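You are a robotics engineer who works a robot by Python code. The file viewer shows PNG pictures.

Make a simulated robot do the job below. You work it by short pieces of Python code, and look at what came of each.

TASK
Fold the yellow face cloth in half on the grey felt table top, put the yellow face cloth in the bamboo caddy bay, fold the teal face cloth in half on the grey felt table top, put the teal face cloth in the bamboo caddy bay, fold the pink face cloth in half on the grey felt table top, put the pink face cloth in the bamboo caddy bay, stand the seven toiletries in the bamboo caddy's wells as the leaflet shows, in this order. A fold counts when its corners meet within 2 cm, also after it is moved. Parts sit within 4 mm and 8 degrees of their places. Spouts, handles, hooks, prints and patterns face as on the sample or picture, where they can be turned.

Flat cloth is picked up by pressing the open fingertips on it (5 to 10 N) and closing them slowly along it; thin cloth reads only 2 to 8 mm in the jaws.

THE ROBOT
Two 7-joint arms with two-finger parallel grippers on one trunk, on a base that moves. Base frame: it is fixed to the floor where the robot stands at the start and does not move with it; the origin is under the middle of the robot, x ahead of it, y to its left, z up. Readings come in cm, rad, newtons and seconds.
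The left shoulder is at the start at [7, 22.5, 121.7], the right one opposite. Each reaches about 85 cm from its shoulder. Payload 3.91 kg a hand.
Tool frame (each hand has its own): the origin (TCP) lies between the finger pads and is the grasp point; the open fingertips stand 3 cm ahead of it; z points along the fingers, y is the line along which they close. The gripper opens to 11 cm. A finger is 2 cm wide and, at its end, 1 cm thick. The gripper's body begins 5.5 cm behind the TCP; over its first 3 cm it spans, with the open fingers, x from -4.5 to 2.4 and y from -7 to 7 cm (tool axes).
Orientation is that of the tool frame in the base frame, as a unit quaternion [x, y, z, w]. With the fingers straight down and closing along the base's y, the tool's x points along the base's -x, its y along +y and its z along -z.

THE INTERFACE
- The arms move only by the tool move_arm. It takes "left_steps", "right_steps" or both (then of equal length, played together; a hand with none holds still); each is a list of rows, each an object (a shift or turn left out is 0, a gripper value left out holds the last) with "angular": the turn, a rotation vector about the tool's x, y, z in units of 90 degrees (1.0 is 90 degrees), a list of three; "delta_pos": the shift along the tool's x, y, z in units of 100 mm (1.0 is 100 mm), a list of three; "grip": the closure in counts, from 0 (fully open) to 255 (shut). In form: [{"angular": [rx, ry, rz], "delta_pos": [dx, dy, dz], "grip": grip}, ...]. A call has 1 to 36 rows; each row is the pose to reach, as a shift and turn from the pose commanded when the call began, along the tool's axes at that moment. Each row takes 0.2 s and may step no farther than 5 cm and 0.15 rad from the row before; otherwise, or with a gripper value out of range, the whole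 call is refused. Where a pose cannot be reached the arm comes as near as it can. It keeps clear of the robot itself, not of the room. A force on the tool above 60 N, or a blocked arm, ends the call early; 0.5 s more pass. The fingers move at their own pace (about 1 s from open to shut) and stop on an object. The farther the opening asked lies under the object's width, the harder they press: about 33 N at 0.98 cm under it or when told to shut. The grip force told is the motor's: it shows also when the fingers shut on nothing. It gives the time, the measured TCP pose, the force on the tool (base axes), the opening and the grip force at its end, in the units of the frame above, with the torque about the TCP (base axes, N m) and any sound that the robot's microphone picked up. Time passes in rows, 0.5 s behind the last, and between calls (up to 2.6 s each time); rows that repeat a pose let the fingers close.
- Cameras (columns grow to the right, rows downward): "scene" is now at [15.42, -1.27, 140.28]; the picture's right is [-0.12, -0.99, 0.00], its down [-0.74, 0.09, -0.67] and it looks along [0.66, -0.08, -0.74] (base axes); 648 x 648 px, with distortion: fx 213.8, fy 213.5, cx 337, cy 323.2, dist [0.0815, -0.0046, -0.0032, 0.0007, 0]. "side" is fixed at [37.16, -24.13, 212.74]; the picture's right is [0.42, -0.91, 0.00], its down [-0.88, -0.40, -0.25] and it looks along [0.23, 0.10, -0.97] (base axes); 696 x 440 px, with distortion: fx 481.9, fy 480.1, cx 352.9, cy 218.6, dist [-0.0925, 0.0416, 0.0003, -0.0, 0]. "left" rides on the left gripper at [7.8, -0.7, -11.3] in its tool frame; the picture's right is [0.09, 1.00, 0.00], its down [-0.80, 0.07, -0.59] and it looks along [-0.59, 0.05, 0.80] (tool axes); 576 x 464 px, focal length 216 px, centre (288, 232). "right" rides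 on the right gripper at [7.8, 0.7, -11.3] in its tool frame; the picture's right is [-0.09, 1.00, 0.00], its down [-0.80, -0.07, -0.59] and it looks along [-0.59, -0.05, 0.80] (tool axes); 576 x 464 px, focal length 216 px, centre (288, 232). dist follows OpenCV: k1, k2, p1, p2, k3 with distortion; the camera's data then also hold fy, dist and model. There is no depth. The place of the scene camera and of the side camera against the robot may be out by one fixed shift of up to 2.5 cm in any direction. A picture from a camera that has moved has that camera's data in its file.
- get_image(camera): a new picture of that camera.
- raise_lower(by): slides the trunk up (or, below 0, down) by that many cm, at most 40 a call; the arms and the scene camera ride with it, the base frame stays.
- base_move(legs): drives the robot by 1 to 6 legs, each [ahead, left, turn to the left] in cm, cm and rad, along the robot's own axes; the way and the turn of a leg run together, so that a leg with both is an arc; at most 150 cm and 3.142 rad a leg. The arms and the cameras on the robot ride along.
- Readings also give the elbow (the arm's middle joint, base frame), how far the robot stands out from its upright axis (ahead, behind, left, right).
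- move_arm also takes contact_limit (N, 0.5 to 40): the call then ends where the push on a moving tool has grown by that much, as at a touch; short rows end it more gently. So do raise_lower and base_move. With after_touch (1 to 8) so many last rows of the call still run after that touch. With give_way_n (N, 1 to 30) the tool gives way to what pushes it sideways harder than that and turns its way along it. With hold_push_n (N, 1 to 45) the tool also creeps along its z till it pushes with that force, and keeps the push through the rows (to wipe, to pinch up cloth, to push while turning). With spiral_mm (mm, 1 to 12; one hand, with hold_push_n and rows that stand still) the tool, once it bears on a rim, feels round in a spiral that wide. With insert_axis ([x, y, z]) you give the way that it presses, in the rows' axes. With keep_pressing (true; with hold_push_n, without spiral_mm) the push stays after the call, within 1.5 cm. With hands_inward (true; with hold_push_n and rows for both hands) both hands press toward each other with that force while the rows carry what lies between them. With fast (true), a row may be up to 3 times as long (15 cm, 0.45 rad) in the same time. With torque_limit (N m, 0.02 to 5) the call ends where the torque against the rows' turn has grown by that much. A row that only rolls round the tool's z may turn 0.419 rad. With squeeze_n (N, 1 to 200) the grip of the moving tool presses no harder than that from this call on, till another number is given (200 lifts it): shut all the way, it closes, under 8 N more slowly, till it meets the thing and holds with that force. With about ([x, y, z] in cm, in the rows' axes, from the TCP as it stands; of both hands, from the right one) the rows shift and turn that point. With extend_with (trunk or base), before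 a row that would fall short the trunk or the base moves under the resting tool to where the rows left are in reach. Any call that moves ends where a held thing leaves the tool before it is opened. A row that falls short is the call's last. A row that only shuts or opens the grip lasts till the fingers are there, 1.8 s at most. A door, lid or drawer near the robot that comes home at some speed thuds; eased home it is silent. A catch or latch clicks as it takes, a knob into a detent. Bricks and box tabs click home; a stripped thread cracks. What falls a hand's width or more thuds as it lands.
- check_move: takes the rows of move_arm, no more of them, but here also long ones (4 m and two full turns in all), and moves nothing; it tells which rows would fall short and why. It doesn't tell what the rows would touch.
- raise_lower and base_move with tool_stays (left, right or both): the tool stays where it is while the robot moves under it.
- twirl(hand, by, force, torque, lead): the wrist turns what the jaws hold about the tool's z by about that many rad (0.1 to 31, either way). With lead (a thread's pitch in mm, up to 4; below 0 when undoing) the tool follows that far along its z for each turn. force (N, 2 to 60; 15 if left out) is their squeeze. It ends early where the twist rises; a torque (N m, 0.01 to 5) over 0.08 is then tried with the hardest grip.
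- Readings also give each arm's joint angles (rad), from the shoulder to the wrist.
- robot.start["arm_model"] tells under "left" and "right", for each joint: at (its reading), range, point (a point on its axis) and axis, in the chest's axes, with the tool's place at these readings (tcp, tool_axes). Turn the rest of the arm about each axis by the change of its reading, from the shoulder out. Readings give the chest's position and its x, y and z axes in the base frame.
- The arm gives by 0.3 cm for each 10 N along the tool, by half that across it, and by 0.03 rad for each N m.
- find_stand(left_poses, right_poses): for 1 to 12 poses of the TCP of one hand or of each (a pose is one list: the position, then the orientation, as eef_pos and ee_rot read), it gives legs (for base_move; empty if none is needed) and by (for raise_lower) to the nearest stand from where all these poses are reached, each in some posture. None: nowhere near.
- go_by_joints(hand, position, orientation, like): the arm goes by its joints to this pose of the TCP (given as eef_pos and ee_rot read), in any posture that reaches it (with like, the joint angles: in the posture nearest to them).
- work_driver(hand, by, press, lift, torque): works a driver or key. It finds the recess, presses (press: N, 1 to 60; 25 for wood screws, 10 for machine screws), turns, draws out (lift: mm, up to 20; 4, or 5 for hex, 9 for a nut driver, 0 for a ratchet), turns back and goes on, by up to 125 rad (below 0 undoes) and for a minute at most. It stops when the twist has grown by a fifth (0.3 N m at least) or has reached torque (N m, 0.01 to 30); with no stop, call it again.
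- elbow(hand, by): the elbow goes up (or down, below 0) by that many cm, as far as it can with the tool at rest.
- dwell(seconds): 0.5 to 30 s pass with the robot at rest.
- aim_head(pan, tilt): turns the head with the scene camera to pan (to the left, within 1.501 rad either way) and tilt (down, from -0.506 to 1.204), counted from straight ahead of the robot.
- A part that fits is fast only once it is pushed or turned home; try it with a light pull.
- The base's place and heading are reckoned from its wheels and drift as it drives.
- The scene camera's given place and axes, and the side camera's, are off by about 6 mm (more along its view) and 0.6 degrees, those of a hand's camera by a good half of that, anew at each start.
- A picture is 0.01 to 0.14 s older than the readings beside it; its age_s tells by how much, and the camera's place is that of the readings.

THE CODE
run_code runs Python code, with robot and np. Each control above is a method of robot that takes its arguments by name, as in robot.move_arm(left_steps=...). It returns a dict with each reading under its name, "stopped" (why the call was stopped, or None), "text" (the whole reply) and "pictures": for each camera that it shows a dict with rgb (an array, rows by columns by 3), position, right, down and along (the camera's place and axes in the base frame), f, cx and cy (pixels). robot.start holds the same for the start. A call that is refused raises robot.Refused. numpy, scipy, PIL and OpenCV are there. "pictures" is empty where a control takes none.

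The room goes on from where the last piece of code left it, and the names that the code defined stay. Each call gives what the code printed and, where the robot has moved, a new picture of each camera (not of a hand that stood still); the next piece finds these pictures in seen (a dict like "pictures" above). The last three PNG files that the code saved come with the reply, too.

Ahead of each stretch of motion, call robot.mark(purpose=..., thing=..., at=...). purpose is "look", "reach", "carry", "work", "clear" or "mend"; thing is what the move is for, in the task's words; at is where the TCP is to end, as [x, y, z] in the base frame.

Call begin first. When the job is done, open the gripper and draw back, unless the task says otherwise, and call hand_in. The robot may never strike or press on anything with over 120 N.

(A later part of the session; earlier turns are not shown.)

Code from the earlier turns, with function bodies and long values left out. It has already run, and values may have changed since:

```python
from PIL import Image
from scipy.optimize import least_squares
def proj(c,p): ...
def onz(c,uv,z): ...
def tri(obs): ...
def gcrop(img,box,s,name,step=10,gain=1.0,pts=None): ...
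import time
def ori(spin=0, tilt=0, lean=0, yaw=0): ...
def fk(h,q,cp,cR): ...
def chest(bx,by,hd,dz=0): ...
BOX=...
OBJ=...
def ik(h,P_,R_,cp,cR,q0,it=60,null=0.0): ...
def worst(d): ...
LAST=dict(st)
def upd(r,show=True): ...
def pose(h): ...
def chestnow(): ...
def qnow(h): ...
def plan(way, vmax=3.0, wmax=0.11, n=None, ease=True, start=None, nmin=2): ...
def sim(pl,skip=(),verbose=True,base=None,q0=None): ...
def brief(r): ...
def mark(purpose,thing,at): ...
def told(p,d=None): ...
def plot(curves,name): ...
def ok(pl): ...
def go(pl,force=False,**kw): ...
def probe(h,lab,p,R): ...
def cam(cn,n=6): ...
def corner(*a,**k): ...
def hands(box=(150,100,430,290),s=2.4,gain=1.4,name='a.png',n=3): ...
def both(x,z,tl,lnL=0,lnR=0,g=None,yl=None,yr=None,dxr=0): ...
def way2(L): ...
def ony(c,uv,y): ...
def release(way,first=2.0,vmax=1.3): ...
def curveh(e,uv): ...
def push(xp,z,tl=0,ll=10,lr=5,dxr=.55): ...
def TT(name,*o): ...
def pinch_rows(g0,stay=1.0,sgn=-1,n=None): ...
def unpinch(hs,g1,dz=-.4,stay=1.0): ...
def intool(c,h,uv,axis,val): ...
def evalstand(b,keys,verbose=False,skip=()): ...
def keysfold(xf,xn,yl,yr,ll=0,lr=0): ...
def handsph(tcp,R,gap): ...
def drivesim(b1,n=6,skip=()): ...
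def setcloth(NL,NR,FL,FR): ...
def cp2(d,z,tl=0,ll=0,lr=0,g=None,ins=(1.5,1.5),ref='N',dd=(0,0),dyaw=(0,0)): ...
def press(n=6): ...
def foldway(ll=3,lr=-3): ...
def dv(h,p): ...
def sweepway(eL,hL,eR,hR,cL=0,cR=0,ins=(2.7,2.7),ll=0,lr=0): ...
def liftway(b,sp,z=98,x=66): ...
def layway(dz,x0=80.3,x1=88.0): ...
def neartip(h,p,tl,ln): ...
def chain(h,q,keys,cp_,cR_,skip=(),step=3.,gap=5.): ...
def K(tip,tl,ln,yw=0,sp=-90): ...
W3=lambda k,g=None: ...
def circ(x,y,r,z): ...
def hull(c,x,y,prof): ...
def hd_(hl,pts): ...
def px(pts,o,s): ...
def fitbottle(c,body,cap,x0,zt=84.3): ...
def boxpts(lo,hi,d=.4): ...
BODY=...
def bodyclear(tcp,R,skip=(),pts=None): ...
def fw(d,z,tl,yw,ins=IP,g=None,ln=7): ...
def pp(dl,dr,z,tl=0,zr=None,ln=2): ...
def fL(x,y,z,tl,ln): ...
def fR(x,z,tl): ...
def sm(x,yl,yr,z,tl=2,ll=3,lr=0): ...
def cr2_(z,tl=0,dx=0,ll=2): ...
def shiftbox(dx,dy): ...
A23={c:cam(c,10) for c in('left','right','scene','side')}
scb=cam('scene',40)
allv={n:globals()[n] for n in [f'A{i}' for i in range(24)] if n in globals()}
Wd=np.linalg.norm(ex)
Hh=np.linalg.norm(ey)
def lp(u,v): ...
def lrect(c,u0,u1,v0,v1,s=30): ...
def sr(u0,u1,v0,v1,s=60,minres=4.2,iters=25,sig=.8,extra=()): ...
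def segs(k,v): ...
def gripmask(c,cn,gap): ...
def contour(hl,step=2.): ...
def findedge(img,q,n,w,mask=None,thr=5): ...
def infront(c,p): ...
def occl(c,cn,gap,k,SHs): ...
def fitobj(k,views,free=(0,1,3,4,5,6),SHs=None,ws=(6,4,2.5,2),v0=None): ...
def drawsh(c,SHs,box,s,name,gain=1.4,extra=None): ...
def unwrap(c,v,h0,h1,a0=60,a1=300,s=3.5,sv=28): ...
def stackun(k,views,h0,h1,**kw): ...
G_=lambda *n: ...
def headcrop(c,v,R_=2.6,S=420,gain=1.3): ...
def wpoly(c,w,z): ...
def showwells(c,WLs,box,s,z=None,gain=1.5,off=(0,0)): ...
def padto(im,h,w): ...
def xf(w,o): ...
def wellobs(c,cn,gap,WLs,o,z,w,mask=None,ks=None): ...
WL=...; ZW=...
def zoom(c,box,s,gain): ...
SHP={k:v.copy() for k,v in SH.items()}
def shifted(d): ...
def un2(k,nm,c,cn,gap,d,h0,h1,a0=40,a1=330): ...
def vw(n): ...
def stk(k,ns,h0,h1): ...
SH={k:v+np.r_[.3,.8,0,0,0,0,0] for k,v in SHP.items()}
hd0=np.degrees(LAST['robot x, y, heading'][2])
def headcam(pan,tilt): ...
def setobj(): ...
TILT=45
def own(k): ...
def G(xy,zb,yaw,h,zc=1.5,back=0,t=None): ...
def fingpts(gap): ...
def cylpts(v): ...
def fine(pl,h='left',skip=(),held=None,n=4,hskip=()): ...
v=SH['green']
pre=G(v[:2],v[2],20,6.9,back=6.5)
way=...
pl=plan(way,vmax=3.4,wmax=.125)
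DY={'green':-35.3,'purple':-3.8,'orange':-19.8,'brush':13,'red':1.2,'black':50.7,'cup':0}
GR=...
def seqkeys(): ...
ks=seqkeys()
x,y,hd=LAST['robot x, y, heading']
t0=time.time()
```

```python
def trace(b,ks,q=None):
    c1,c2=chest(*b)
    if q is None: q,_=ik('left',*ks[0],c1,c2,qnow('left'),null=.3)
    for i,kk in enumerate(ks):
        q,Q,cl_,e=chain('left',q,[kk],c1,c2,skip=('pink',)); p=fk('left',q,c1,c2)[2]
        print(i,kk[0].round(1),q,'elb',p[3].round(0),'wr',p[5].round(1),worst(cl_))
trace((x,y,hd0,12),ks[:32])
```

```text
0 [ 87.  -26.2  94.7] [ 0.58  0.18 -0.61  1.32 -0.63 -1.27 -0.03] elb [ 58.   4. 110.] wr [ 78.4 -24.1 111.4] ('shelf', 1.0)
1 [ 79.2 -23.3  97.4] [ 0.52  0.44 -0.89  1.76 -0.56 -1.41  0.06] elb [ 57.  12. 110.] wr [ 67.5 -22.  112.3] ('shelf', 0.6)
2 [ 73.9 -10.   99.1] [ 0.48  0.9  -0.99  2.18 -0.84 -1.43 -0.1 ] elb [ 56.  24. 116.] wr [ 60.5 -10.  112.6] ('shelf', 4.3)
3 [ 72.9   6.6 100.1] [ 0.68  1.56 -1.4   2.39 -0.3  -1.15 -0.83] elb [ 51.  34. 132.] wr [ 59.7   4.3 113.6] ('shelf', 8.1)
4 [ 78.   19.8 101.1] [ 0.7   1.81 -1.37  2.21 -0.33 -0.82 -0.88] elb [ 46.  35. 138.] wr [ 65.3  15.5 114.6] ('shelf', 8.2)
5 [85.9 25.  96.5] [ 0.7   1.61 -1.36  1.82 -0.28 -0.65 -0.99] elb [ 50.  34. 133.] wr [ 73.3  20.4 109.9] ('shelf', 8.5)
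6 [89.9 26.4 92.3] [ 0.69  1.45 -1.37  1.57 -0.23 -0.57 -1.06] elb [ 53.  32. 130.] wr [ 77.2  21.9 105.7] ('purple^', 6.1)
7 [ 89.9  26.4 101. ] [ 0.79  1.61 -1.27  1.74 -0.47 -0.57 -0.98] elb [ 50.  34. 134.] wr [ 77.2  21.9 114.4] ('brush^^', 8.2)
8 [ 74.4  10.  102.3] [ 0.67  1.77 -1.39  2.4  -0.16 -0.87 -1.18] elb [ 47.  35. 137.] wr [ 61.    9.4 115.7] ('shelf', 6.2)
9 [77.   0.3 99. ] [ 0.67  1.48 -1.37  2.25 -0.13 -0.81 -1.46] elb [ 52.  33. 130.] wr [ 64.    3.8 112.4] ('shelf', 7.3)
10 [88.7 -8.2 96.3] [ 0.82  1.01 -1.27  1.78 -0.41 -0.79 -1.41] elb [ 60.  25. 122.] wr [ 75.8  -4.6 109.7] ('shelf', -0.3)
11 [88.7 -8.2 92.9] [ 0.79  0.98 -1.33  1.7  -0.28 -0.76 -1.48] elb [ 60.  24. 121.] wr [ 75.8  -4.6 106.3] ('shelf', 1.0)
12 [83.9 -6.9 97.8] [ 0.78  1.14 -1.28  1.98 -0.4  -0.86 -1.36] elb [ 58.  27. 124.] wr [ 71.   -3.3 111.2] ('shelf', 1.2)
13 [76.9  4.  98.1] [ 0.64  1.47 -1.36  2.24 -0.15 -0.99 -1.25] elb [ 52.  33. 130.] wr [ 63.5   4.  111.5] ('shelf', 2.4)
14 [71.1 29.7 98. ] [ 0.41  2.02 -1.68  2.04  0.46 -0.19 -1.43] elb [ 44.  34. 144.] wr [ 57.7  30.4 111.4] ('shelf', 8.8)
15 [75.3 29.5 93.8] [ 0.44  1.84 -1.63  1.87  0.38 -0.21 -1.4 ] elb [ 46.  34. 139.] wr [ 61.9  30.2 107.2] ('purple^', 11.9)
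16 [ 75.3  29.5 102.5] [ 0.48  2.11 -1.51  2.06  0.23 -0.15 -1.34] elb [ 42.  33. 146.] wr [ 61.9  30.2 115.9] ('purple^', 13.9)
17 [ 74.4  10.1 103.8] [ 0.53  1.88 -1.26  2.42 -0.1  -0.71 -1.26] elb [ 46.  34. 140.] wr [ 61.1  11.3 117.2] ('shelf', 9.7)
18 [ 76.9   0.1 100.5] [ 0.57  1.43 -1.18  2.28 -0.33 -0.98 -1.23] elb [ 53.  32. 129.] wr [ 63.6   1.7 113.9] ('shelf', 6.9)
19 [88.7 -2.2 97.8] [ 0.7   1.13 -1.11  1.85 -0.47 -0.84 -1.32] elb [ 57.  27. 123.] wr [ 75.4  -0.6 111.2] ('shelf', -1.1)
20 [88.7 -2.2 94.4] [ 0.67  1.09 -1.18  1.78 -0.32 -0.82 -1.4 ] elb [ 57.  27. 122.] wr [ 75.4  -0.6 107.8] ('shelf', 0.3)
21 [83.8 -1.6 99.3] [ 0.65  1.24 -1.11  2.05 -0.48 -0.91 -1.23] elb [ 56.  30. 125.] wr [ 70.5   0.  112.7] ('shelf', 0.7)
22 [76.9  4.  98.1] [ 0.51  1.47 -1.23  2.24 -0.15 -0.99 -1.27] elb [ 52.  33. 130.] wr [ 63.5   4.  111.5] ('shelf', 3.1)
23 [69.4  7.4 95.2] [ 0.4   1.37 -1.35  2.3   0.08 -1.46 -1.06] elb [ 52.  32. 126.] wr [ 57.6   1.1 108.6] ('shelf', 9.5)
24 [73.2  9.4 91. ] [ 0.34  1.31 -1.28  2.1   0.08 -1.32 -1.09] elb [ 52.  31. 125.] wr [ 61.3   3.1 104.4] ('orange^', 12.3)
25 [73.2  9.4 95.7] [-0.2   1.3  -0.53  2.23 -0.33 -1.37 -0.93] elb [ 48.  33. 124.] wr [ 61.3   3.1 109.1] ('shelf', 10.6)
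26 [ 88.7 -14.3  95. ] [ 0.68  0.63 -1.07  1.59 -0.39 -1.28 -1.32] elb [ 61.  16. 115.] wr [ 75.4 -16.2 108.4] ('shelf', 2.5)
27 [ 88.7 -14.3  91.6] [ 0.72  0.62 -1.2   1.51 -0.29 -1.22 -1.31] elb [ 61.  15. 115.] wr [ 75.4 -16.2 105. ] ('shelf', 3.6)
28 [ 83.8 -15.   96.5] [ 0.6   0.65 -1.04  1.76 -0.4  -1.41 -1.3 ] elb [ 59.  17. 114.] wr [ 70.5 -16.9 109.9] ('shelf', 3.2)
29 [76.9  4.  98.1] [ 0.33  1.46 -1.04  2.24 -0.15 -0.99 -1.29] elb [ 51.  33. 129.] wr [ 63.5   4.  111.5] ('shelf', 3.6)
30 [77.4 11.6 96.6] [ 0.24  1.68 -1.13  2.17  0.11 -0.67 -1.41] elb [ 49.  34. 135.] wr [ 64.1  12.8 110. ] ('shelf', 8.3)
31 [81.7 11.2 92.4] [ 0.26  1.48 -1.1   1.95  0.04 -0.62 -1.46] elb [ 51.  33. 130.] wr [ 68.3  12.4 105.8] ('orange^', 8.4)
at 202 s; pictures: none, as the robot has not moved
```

```python
for TILT in(50,55,60):
  ks=seqkeys(); ks[2:5]=[K([76,-10,97],TILT,0,0,-135),K([76,7,98],TILT,0,10,-172),K([80,20.5,99],TILT,0,19,-180)]
  for b in[(x,y,hd0,12),(x,y,hd0,16),(x-7,y+2.3,hd0,12),(x-7,y+2.3,hd0,5),(x-6,y-3,-10,12)]:
    c1,c2=chest(*b); q0_,_=ik('left',*ks[1],c1,c2,qnow('left'),null=.3)
    q,Q,cl_,e=chain('left',q0_,ks[2:],c1,c2,skip=('pink',))
    print(TILT,np.round(b,1),'e',round(e,2),'min',Q.min(0),'max',Q.max(0),sorted((round(float(v),1),k) for k,v in cl_.items())[:2])
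```

```text
50 [ 25.8 -13.6 -18.4  12. ] e 0.26 min [ 0.5   0.45 -2.55  1.42 -0.87 -1.81 -1.96] max [ 1.82  2.12 -0.92  2.42  1.21  0.25  0.09] [(-0.6, 'shelf'), (1.9, 'leaf1')]
50 [ 25.8 -13.6 -18.4  16. ] e 1.51 min [ 0.59  0.44 -2.55  1.3  -0.8  -1.72 -1.85] max [ 1.71  1.98 -1.12  2.32  1.12  0.24  0.12] [(-0.5, 'shelf'), (1.8, 'leaf1')]
50 [ 18.8 -11.3 -18.4  12. ] e 0.01 min [ 0.44  0.31 -2.12  1.06 -1.13 -1.68 -1.75] max [ 1.43  1.93 -0.91  2.24  0.36  0.24 -0.07] [(0.7, 'shelf'), (3.0, 'brkL')]
50 [ 18.8 -11.3 -18.4   5. ] e 3.31 min [-1.13  0.29 -1.27  1.26 -1.06 -1.8  -2.05] max [ 0.98  2.55  0.55  2.35  0.55  0.18 -0.1 ] [(-0.9, 'shelf'), (1.4, 'leaf1')]
50 [ 19.8 -16.6 -10.   12. ] e 0.01 min [ 0.66  0.27 -2.14  1.08 -1.18 -1.61 -1.77] max [ 1.46  1.8  -0.97  2.16  0.24  0.35 -0.12] [(0.8, 'shelf'), (3.0, 'brush^^')]
55 [ 25.8 -13.6 -18.4  12. ] e 6.84 min [-0.49  0.39 -2.55  1.41 -1.4  -1.86 -2.98] max [ 1.78  2.08 -0.44  2.41  1.45  0.28  0.81] [(1.5, 'shelf'), (1.8, 'purple^')]
55 [ 25.8 -13.6 -18.4  16. ] e 7.73 min [-0.48  0.01 -2.55  1.22 -1.45 -1.47 -2.98] max [ 1.61  1.93 -0.47  2.3   1.45  0.26  1.38] [(1.4, 'shelf'), (1.8, 'purple^')]
55 [ 18.8 -11.3 -18.4  12. ] e 0.02 min [ 0.54  0.33 -2.3   1.1  -0.54 -1.67 -1.74] max [ 1.54  1.94 -0.93  2.24  0.6   0.27 -0.06] [(1.8, 'purple^'), (2.2, 'shelf')]
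55 [ 18.8 -11.3 -18.4   5. ] e 0.0 min [-0.72  0.3  -1.52  1.3  -1.04 -1.79 -2.2 ] max [ 0.89  2.11  0.51  2.37  0.8   0.2  -0.08] [(1.8, 'purple^'), (3.6, 'brush^^')]
55 [ 19.8 -16.6 -10.   12. ] e 0.0 min [ 0.67  0.29 -2.19  1.12 -0.54 -1.62 -1.75] max [ 1.5   1.8  -0.99  2.17  0.49  0.38 -0.12] [(1.8, 'purple^'), (2.8, 'shelf')]
60 [ 25.8 -13.6 -18.4  12. ] e 19.52 min [-0.51  0.38 -2.55  1.38 -1.45 -1.99 -2.98] max [ 1.68  2.01 -0.41  2.38  1.45 -0.18  1.45] [(2.0, 'shelf'), (2.0, 'table')]
60 [ 25.8 -13.6 -18.4  16. ] e 8.15 min [-0.51 -0.05 -2.55  1.15 -1.45 -1.55 -2.98] max [ 1.54  1.86 -0.43  2.26  1.45  0.32  1.15] [(0.6, 'purple^'), (2.6, 'purple')]
60 [ 18.8 -11.3 -18.4  12. ] e 0.81 min [ 0.67  0.32 -2.55  1.09 -0.8  -1.7  -1.87] max [ 1.78  1.91 -0.96  2.23  1.13  0.28  0.12] [(0.6, 'purple^'), (2.6, 'purple')]
60 [ 18.8 -11.3 -18.4   5. ] e 0.08 min [ 0.57  0.32 -2.49  1.29 -0.99 -1.81 -1.83] max [ 1.96  2.11 -0.68  2.37  0.75  0.29  0.07] [(0.6, 'purple^'), (2.6, 'purple')]
60 [ 19.8 -16.6 -10.   12. ] e 0.03 min [ 0.68  0.28 -2.48  1.09 -0.52 -1.65 -1.84] max [ 1.54  1.78 -1.02  2.16  1.19  0.4  -0.11] [(0.6, 'purple^'), (2.6, 'purple')]
at 202 s; pictures: none, as the robot has not moved
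```

```python
TILT=52
way={'left':[W3(K([88.7,-26.6,91.2],27,7)),W3(K([85,-25.5,93.2],36,6)),W3(K([80,-24,94.8],43,5,0,-97))],
     'right':[W3(K([88.6,-48.2,91.2],26,7)),W3(K([83,-47.3,93.6],32,9)),W3(K([75,-45.5,94.6],32,9))]}
pl=plan(way,vmax=2.4); qq=sim(pl); fine(pl); fine(pl,'right'); print(ok(pl))
```

```text
left 10 rows; ik err 0.0 margin 0.55 q [ 0.63  0.52 -1.14  1.83 -0.37 -1.44  0.16] [('f:pink', -0.8), ('shelf', 1.5), ('f:bayF', 1.9), ('f:bayL', 2.3)]
right 10 rows; ik err 0.0 margin 0.29 q [ 0.05  0.09 -0.25  1.87  0.05 -1.33  1.43] [('f:pink', -0.8), ('f:bayF', 1.9), ('shelf', 2.8), ('f:bayN', 3.0)]
arms apart 5.2
[('f:pink', -1.0), ('f:bayF', 1.69), ('f:bayL', 2.06), ('f:bayN', 3.21)]
[('f:pink', -1.0), ('f:bayF', 1.69), ('f:bayN', 2.74), ('f:bayR', 3.02)]
(True, 'every row is in reach')
at 202 s; pictures: scene, side
```

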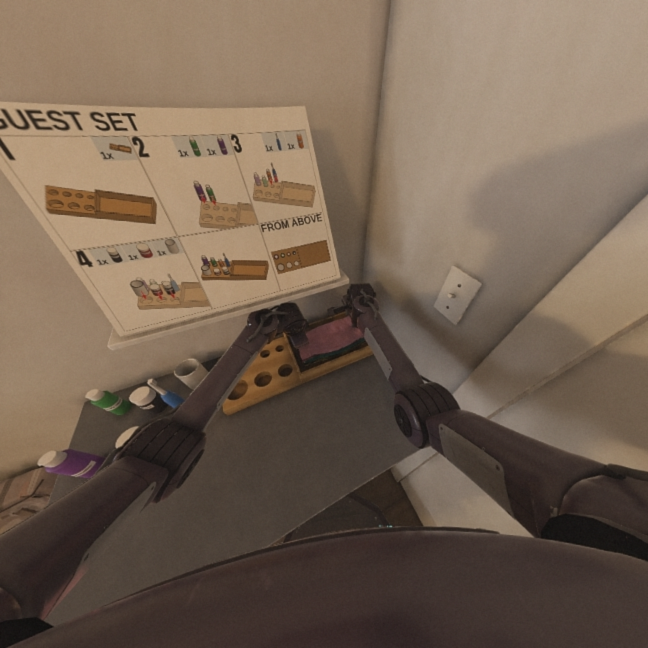

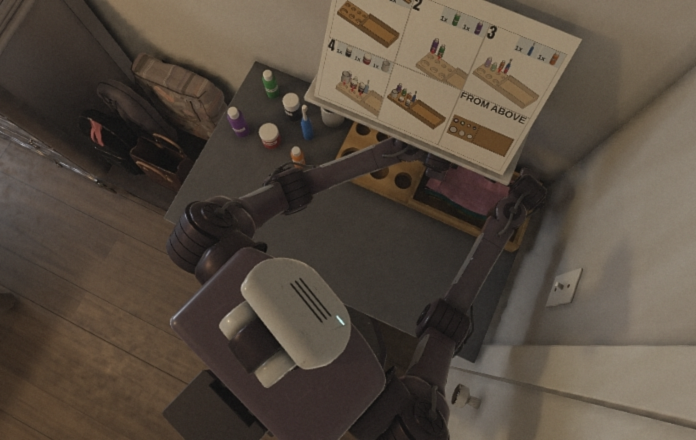

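```python
mark('clear','pink face cloth',way['left'][-1][0])
r=go(pl)
A24={c:cam(c,12) for c in('left','right','scene','side')}; allv['A24']=A24
ul=proj(A24['left'],[80.6,-25,88]).round().astype(int); ur=proj(A24['right'],[80.4,-49.8,88.2]).round().astype(int); print(ul,ur)
Image.fromarray(np.hstack([zoom(A24['left'],(ul[0]-30,ul[1]-30,ul[0]+100,ul[1]+80),5.5,2.4),padto(zoom(A24['right'],(ur[0]-35,ur[1]-70,ur[0]+65,ur[1]+40),5.5,2.2),605,550)])).save('a.png')
gcrop(A24['scene']['rgb'],(280,300,390,385),9,'b.png',10,2.0)
```

```text
t 204.5 stopped: None
  left tcp [ 78.   -23.72  97.04] tip [ 80.04 -23.92  94.85] F [-2.9  0.  -1.4] gap 4.47 gf 0.0 q [ 0.63  0.52 -1.14  1.83 -0.36 -1.44  0.15] elb [59.8, 12.9, 112.2]
  right tcp [ 73.32 -45.12  97.11] tip [ 74.91 -45.53  94.6 ] F [-0.2  2.4  0.4] gap 4.47 gf 0.0 q [ 0.04  0.03 -0.26  1.86  0.29 -1.31  1.17] elb [28.6, -38.5, 103.6]
  > left joints allow a turn about the tool's z of: [5.061, -4.887]
  > right joints allow a turn about the tool's z of: [0.873, -6.283]
[244 181] [295 192]
at 205 s; pictures: scene, right, left, side, t.png, a.png, b.png
```

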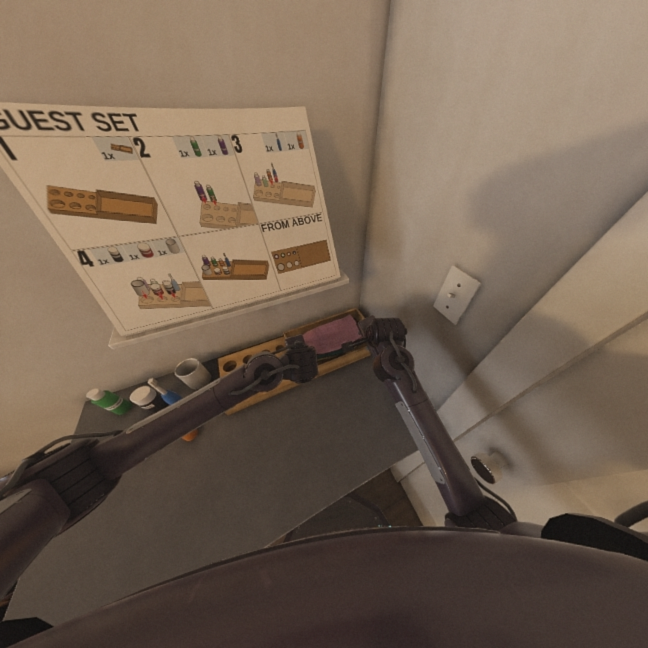

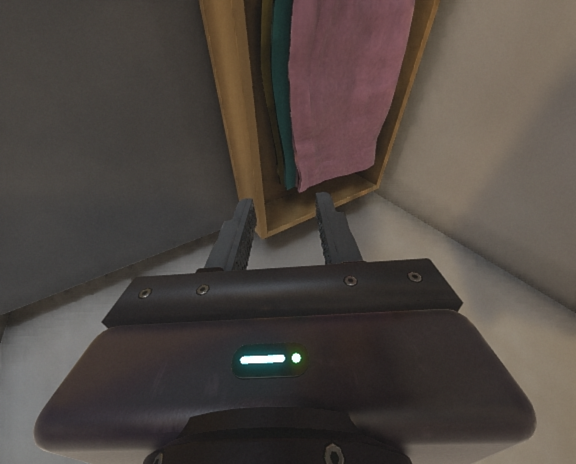

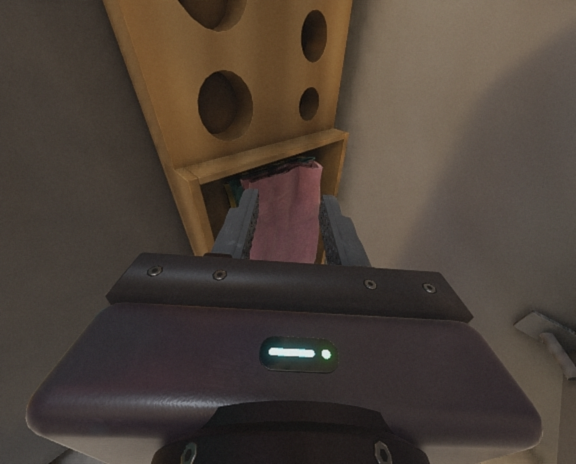

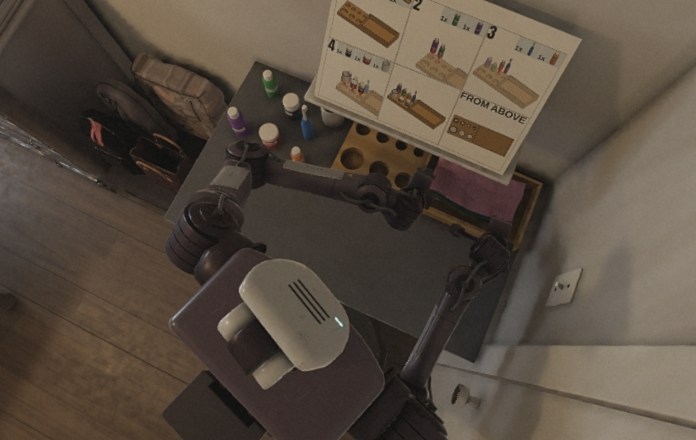

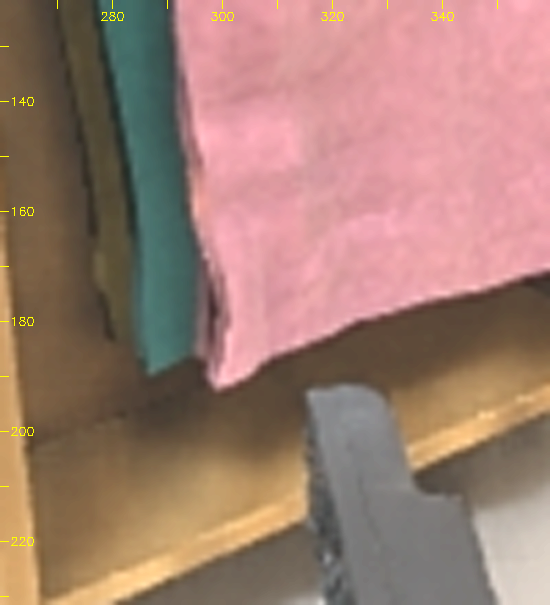

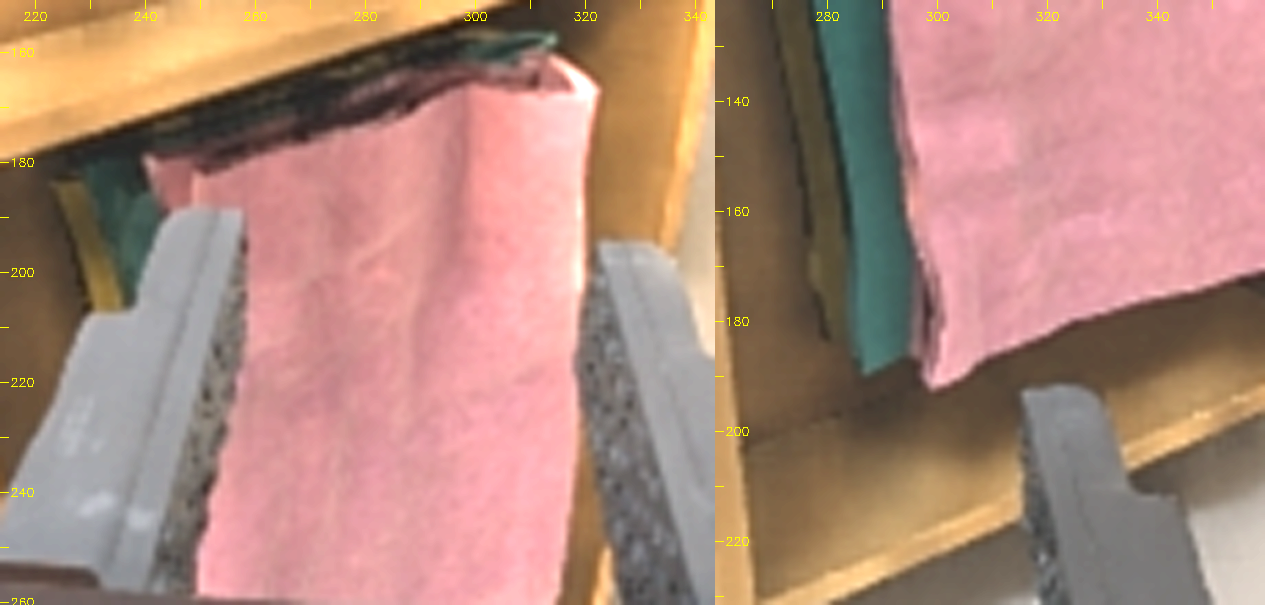

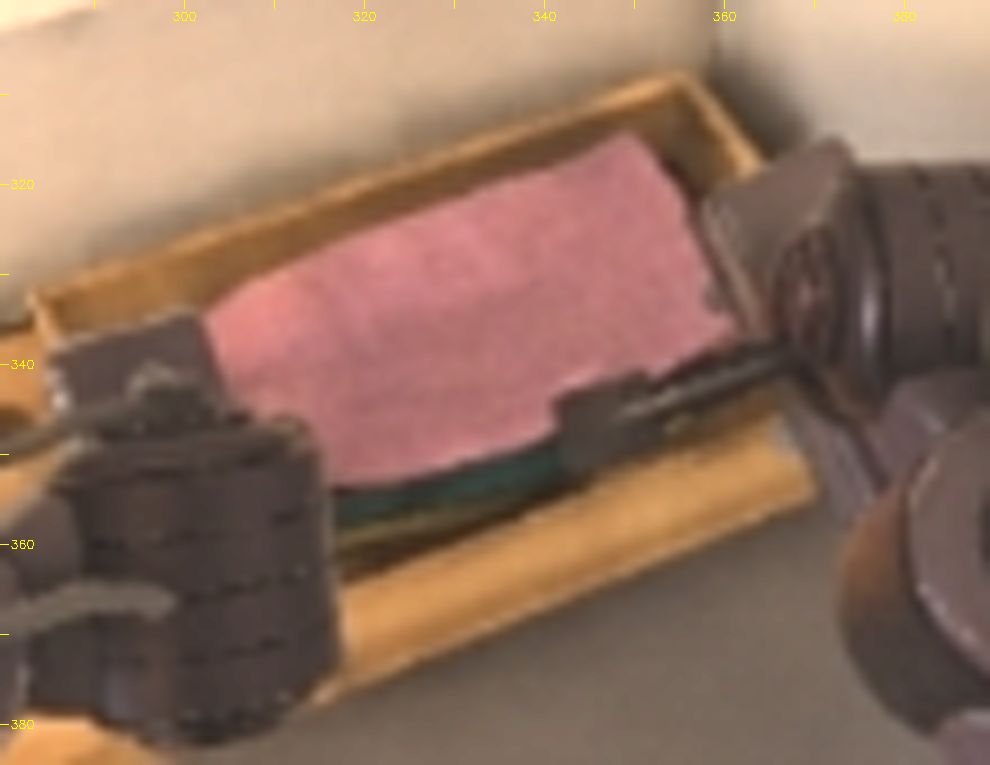

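```python
t1=tri([(A24['left'],(249,182)),(A23['left'],(142.3,190.2))]); t2=tri([(A24['left'],(240.3,179.3)),(A23['left'],(135.3,179.6))]); print(t1,t2,np.linalg.norm(t1[0]-t2[0]))
t3=tri([(A24['right'],(298.5,192)),(A23['right'],(157.5,253.4))]); print(t3,[(z,np.linalg.norm(onz(A24['right'],(295,186.3),z)-t3[0]).round(2)) for z in(87.3,87.8,88.3)],onz(A24['right'],(295,186.3),87.8))
x,y,hd=LAST['robot x, y, heading']; BW=(x-8*np.cos(hd),y-8*np.sin(hd),np.degrees(hd),12); print(BW); m=drivesim(BW,8)
```

```text
(array([ 80.86, -25.07,  88.47]), [0.1, 0.1]) (array([ 80.49, -24.99,  87.5 ]), [0.05, 0.05]) 1.0436065926210953
(array([ 80.51, -49.55,  88.75]), [0.03, 0.03]) [(87.3, np.float64(1.53)), (87.8, np.float64(0.99)), (88.3, np.float64(0.79))] [ 80.65 -49.31  87.8 ]
(np.float64(18.191164904716583), np.float64(-11.058284791570207), np.float64(-18.44924100321251), 12)
[('l:bayL', 3.5), ('l:bayN', 3.5), ('r:bayN', 4.9), ('l:pink', 5.0), ('l:block', 5.7), ('l:shelf', 6.8)]
at 205 s; pictures: none, as the robot has not moved
```

```python
mark('look','leaflet',pose('left')[0])
r=upd(robot.aim_head(pan=0.78,tilt=1.12),False); print(r['stopped'],LAST['head pan, tilt'])
sch=cam('scene',40); print(sch['position'])
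Image.fromarray(np.clip(lrect(sch,0,Wd,0,Hh,30)*1.35,0,255).astype(np.uint8)).save('a.png')
def st_(im): im=im.astype(float); lo,hi=np.percentile(im,[.3,99.7]); return np.clip((im-lo)/(hi-lo)*255,0,255).astype(np.uint8)
Image.fromarray(np.vstack([np.hstack([st_(lrect(sch,3,12,2.5,10,70)),st_(lrect(sch,13.5,22,4,11.5,70))]),padto(np.hstack([st_(lrect(sch,26.5,34,3,9.5,80)),st_(lrect(sch,27.5,34.5,17,23.5,80))]),520,1225)])).save('b.png')
```

```text
None [0.78, 1.121]
[ 37.13 -12.57 148.76]
at 206 s; pictures: scene, side, a.png, b.png
```

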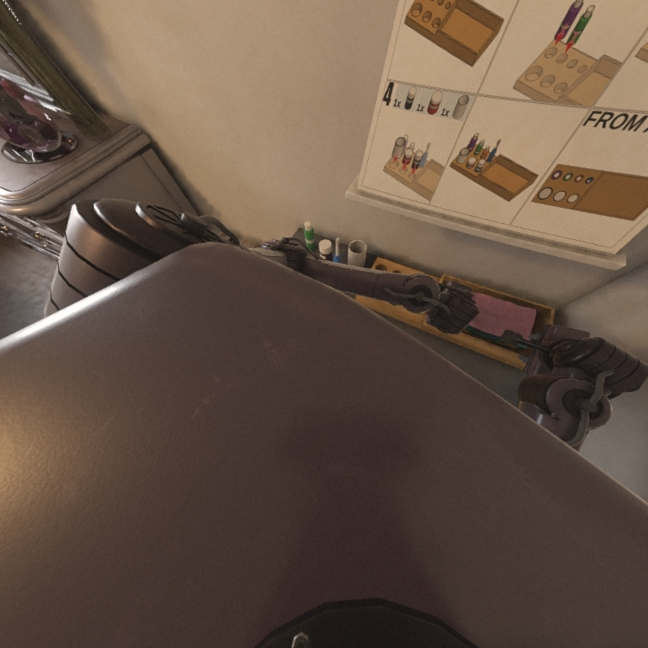

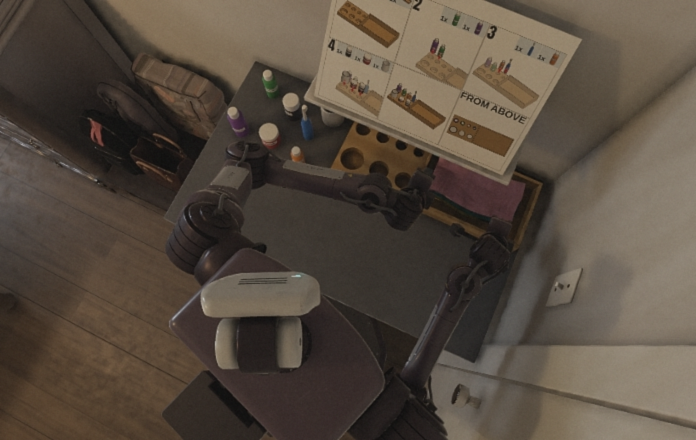

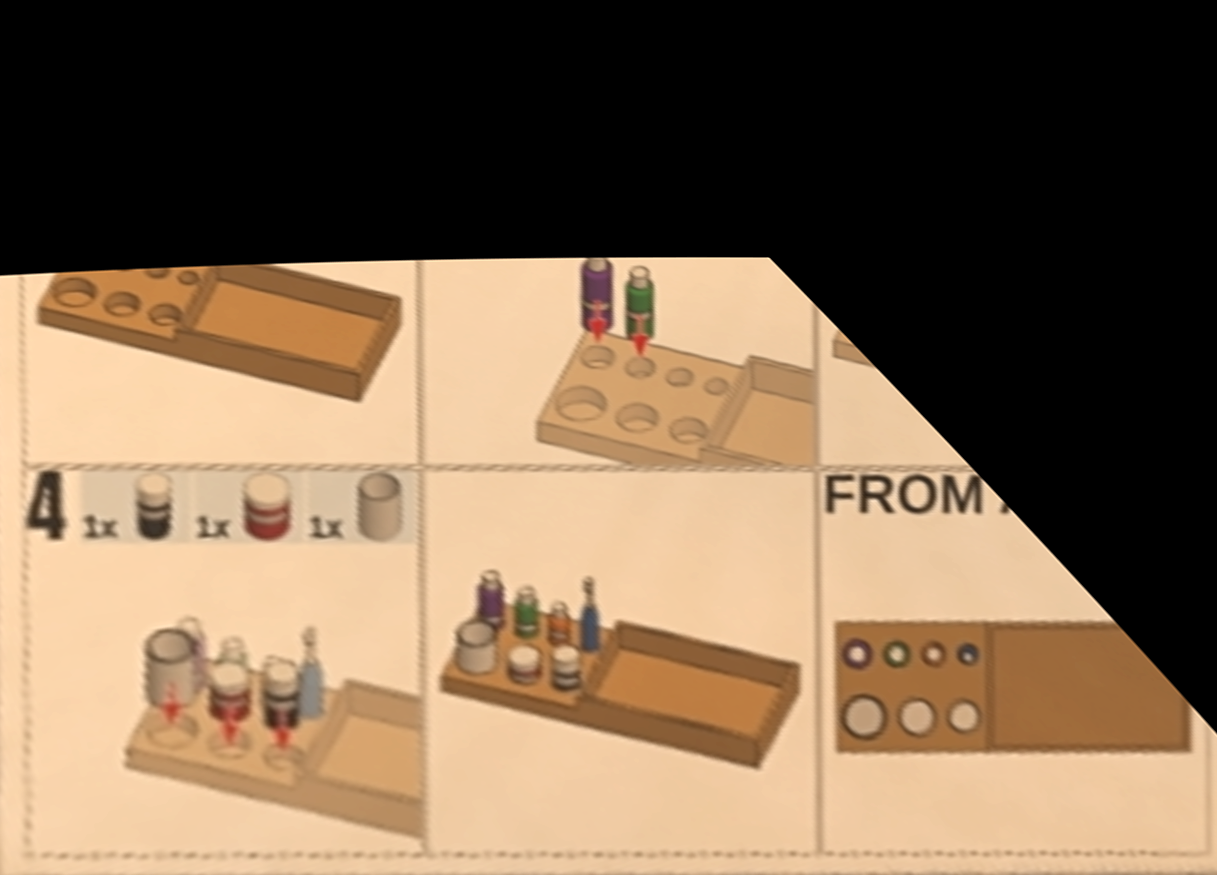

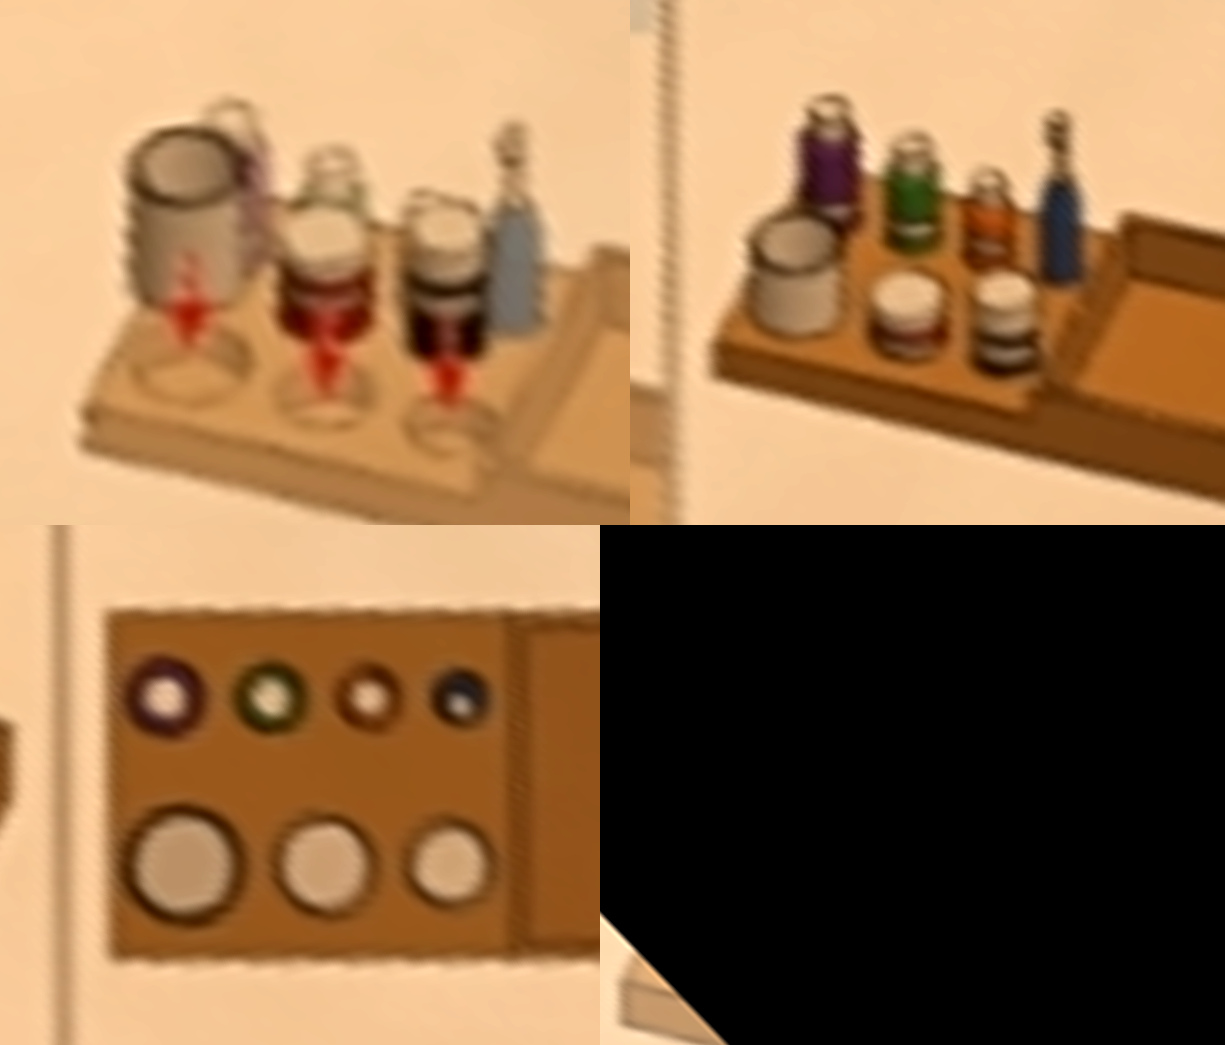

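```python
sch=cam('scene',120)
a1=st_(lrect(sch,31.2,33.3,6.3,8.4,240)); a2=st_(lrect(sch,18.6,20.7,7.2,10.2,168)); a3=st_(lrect(sch,9.3,11.4,5,8.5,144))
Image.fromarray(np.hstack([padto(a,504,a.shape[1]) for a in(a1,a2,a3)])).save('a.png')
a4=st_(lrect(sch,18.7,22.7,17,20.6,150)); a5=st_(lrect(sch,14.7,20.3,5.8,10.3,120))
Image.fromarray(np.hstack([padto(a,540,a.shape[1]) for a in(a4,a5)])).save('b.png')
gcrop(sch['rgb'],(540,160,610,212),14,'c.png',10,1.7)
```

```text
at 206 s; pictures: a.png, b.png, c.png
```

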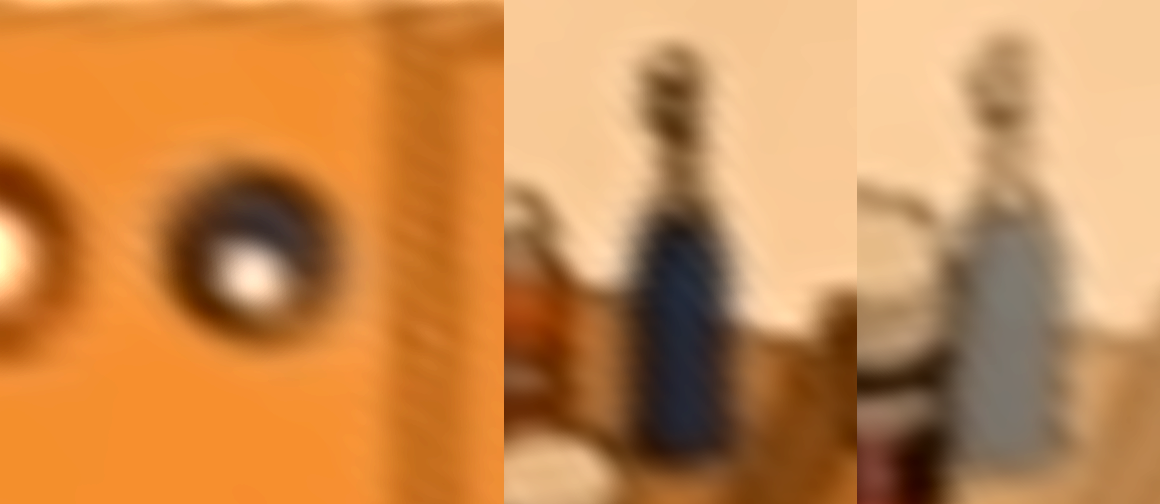

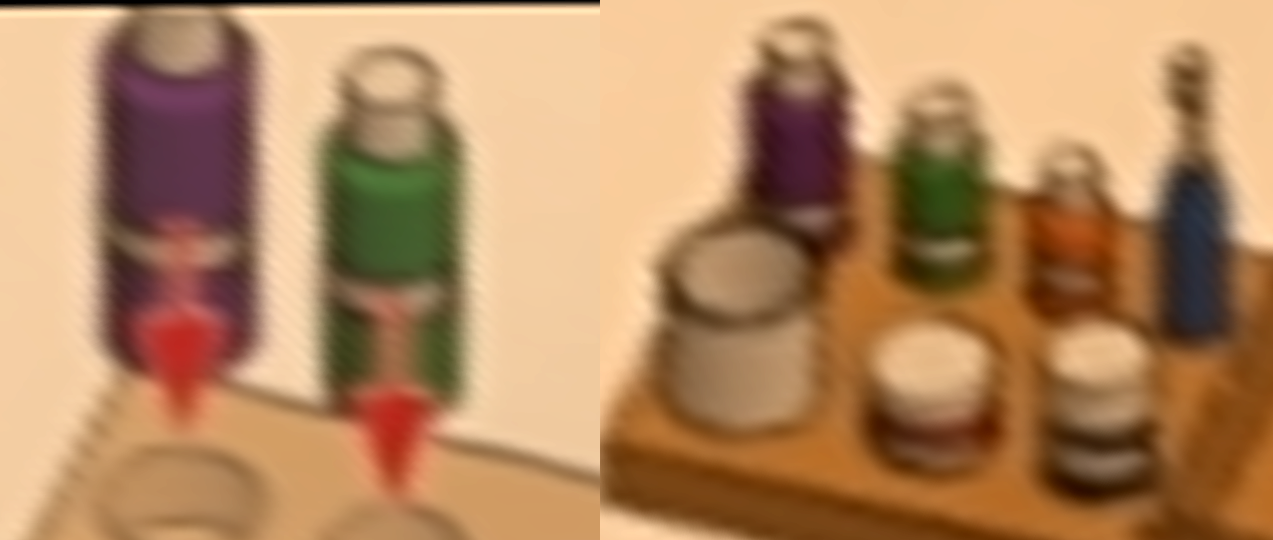

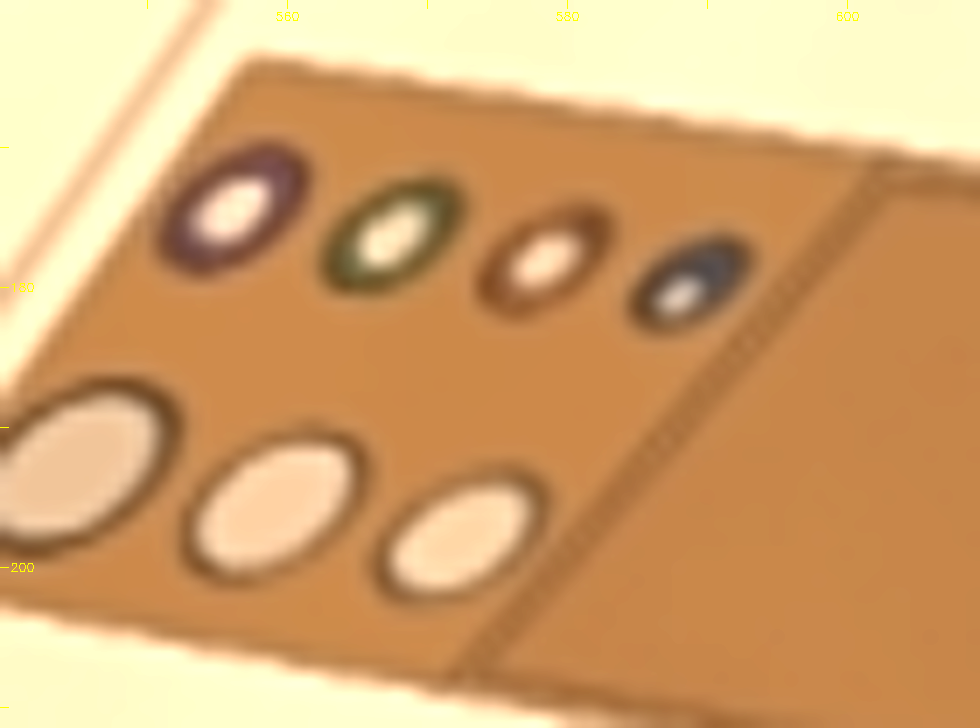

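```python
mark('reach','green bottle',pose('left')[0]+[-7.6,2.5,0])
r=upd(robot.aim_head(pan=0.25,tilt=0.8),False)
r=upd(robot.base_move(legs=[[-8,0,0]]),False); brief(r); print(LAST['robot x, y, heading'],LAST['chest position'])
A25={c:cam(c,10) for c in('left','right','scene','side')}; allv['A25']=A25
def regwells(c,cn,gap,o0=(0,0,0),ks=None,ws=(5,3,2,1.5),mask=None,rot=True,z=None):
    o=np.array(o0,float); z=ZW if z is None else z
    for w in ws:
        obs=wellobs(c,cn,gap,WL,o,z,w,mask,ks)
        f=lambda x:np.r_[np.concatenate([hd_(wpoly(c,xf(WL[k],x),z),e) for k,e in obs]),(x[2]-o0[2])*(1 if rot else 100)]
        jn=lambda x:np.stack([(f(x+np.eye(3)[i]*.02)-f(x))/.02 for i in range(3)],1)
        s=least_squares(f,o,jn,loss='soft_l1',f_scale=.5,max_nfev=8); o=s.x
    return o,[(k,len(e)) for k,e in obs],round(float(np.median(np.abs(s.fun))),2)
print(regwells(A24['left'],'left',4.5)); print(regwells(A25['left'],'left',4.5))
```

```text
t 209.1 stopped: None
  left tcp [ 70.37 -21.24  97.06] tip [ 72.41 -21.44  94.87] F [-1.3  0.9 -1.5] gap 4.47 gf 0.0 q [ 0.63  0.52 -1.14  1.82 -0.36 -1.44  0.15] elb [52.3, 15.4, 112.2]
  right tcp [ 65.66 -42.61  97.15] tip [ 67.25 -43.02  94.64] F [1.  1.9 0. ] gap 4.47 gf 0.0 q [ 0.04  0.03 -0.26  1.86  0.29 -1.31  1.17] elb [21.0, -36.0, 103.6]
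[18.48, -11.47, -0.322] [18.86, -11.2, 133.46]
(array([ 0.03, -0.02, -0.18]), [('orange', 62), ('brush', 43), ('red', 19), ('black', 100)], 0.21)
(array([ 0.04, -0.09,  0.31]), [('green', 25), ('orange', 45), ('brush', 32), ('red', 81), ('black', 64)], 0.34)
at 209 s; pictures: scene, right, left, side
```

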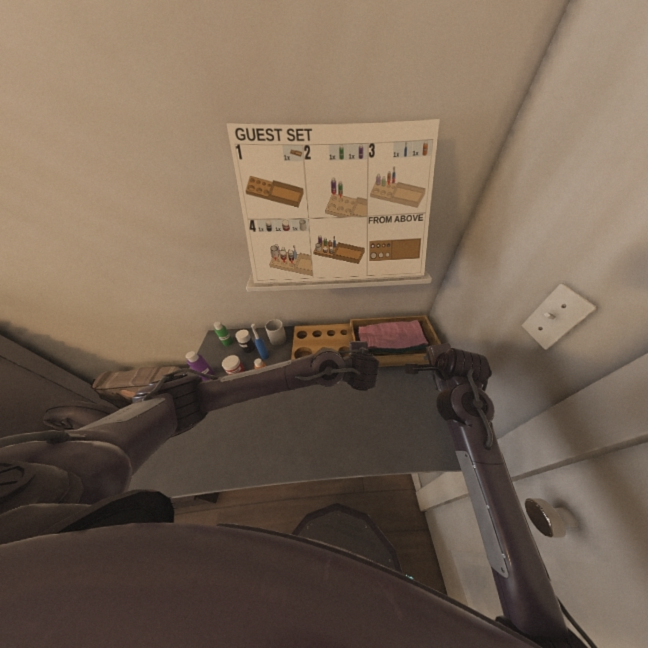

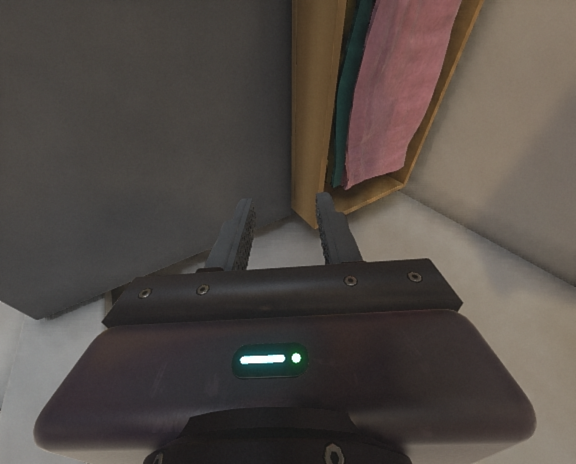

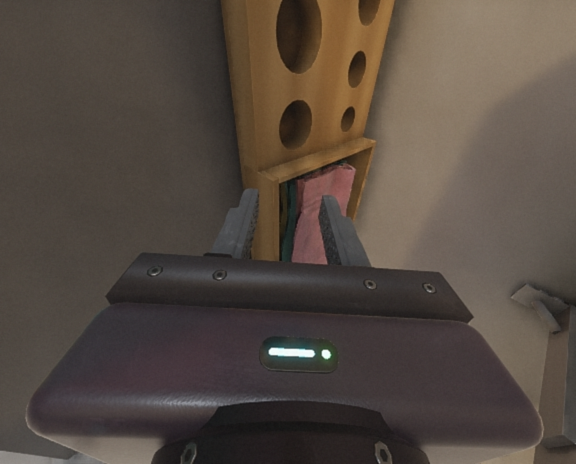

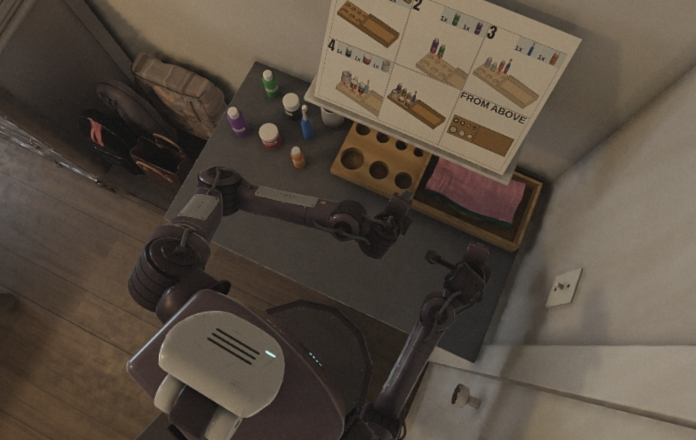

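```python
way={'left':[W3(K([74,-16,96.3],48,2,0,-135)),W3(K([77,-8,96.5],52,0,0,-180),6.5)]}
pl=plan(way,vmax=3.2,wmax=.135); qq=sim(pl); m=fine(pl)
v=SH['green']; pre=G(v[:2],v[2],22,7.0,back=6)
q,Q,cl_,e=chain('left',qq['left'],[K([76,7,98],52,0,10,-180),K([80,20,99],52,0,21,-180),pre,G(v[:2],v[2],22,7.0)],*chestnow()); print(q,worst(cl_),e)
mark('reach','green bottle',way['left'][-1][0])
if m>1.5: r=go(pl)
A26={c:cam(c,12) for c in('left','scene','side')}; allv['A26']=A26
print(regwells(A26['left'],'left',6.5))
Image.fromarray(showwells(A26['left'],WL,(100,60,480,270),3.2)).save('a.png')
```

```text
left 14 rows; ik err 0.0 margin 0.54 q [ 1.22  0.88 -1.75  1.97 -0.72 -1.24 -0.62] [('shelf', 4.9), ('f:bayN', 5.8), ('f:bayL', 5.8), ('f:block', 7.2)]
arms apart 5.6
[('f:bayN', 5.78), ('f:bayL', 5.78), ('f:block', 7.1), ('f:table', 8.34)]
[ 1.34  1.19 -2.12  1.34 -0.18 -0.62 -0.84] ('purple^', 5.4) 0.001206965951877699
t 213.0 stopped: None
  left tcp [74.62 -8.07 98.3 ] tip [76.98 -8.08 96.44] F [-2.2  0.4 -2.2] gap 6.47 gf 0.1 q [ 1.22  0.89 -1.76  1.98 -0.71 -1.24 -0.62] elb [57.4, 22.8, 126.0]
  right tcp [ 65.77 -42.59  97.15] tip [ 67.36 -43.01  94.64] F [0.3 1.6 0. ] gap 4.47 gf 0.1 q [ 0.04  0.03 -0.26  1.86  0.29 -1.31  1.17] elb [21.0, -36.0, 103.6]
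  > left joints allow a turn about the tool's z of: [3.316, -6.283]
(array([ 0.  , -0.03,  0.05]), [('purple', 49), ('green', 42), ('orange', 38), ('brush', 33), ('cup', 42), ('red', 47), ('black', 29)], 0.43)
at 213 s; pictures: scene, left, side, a.png
```

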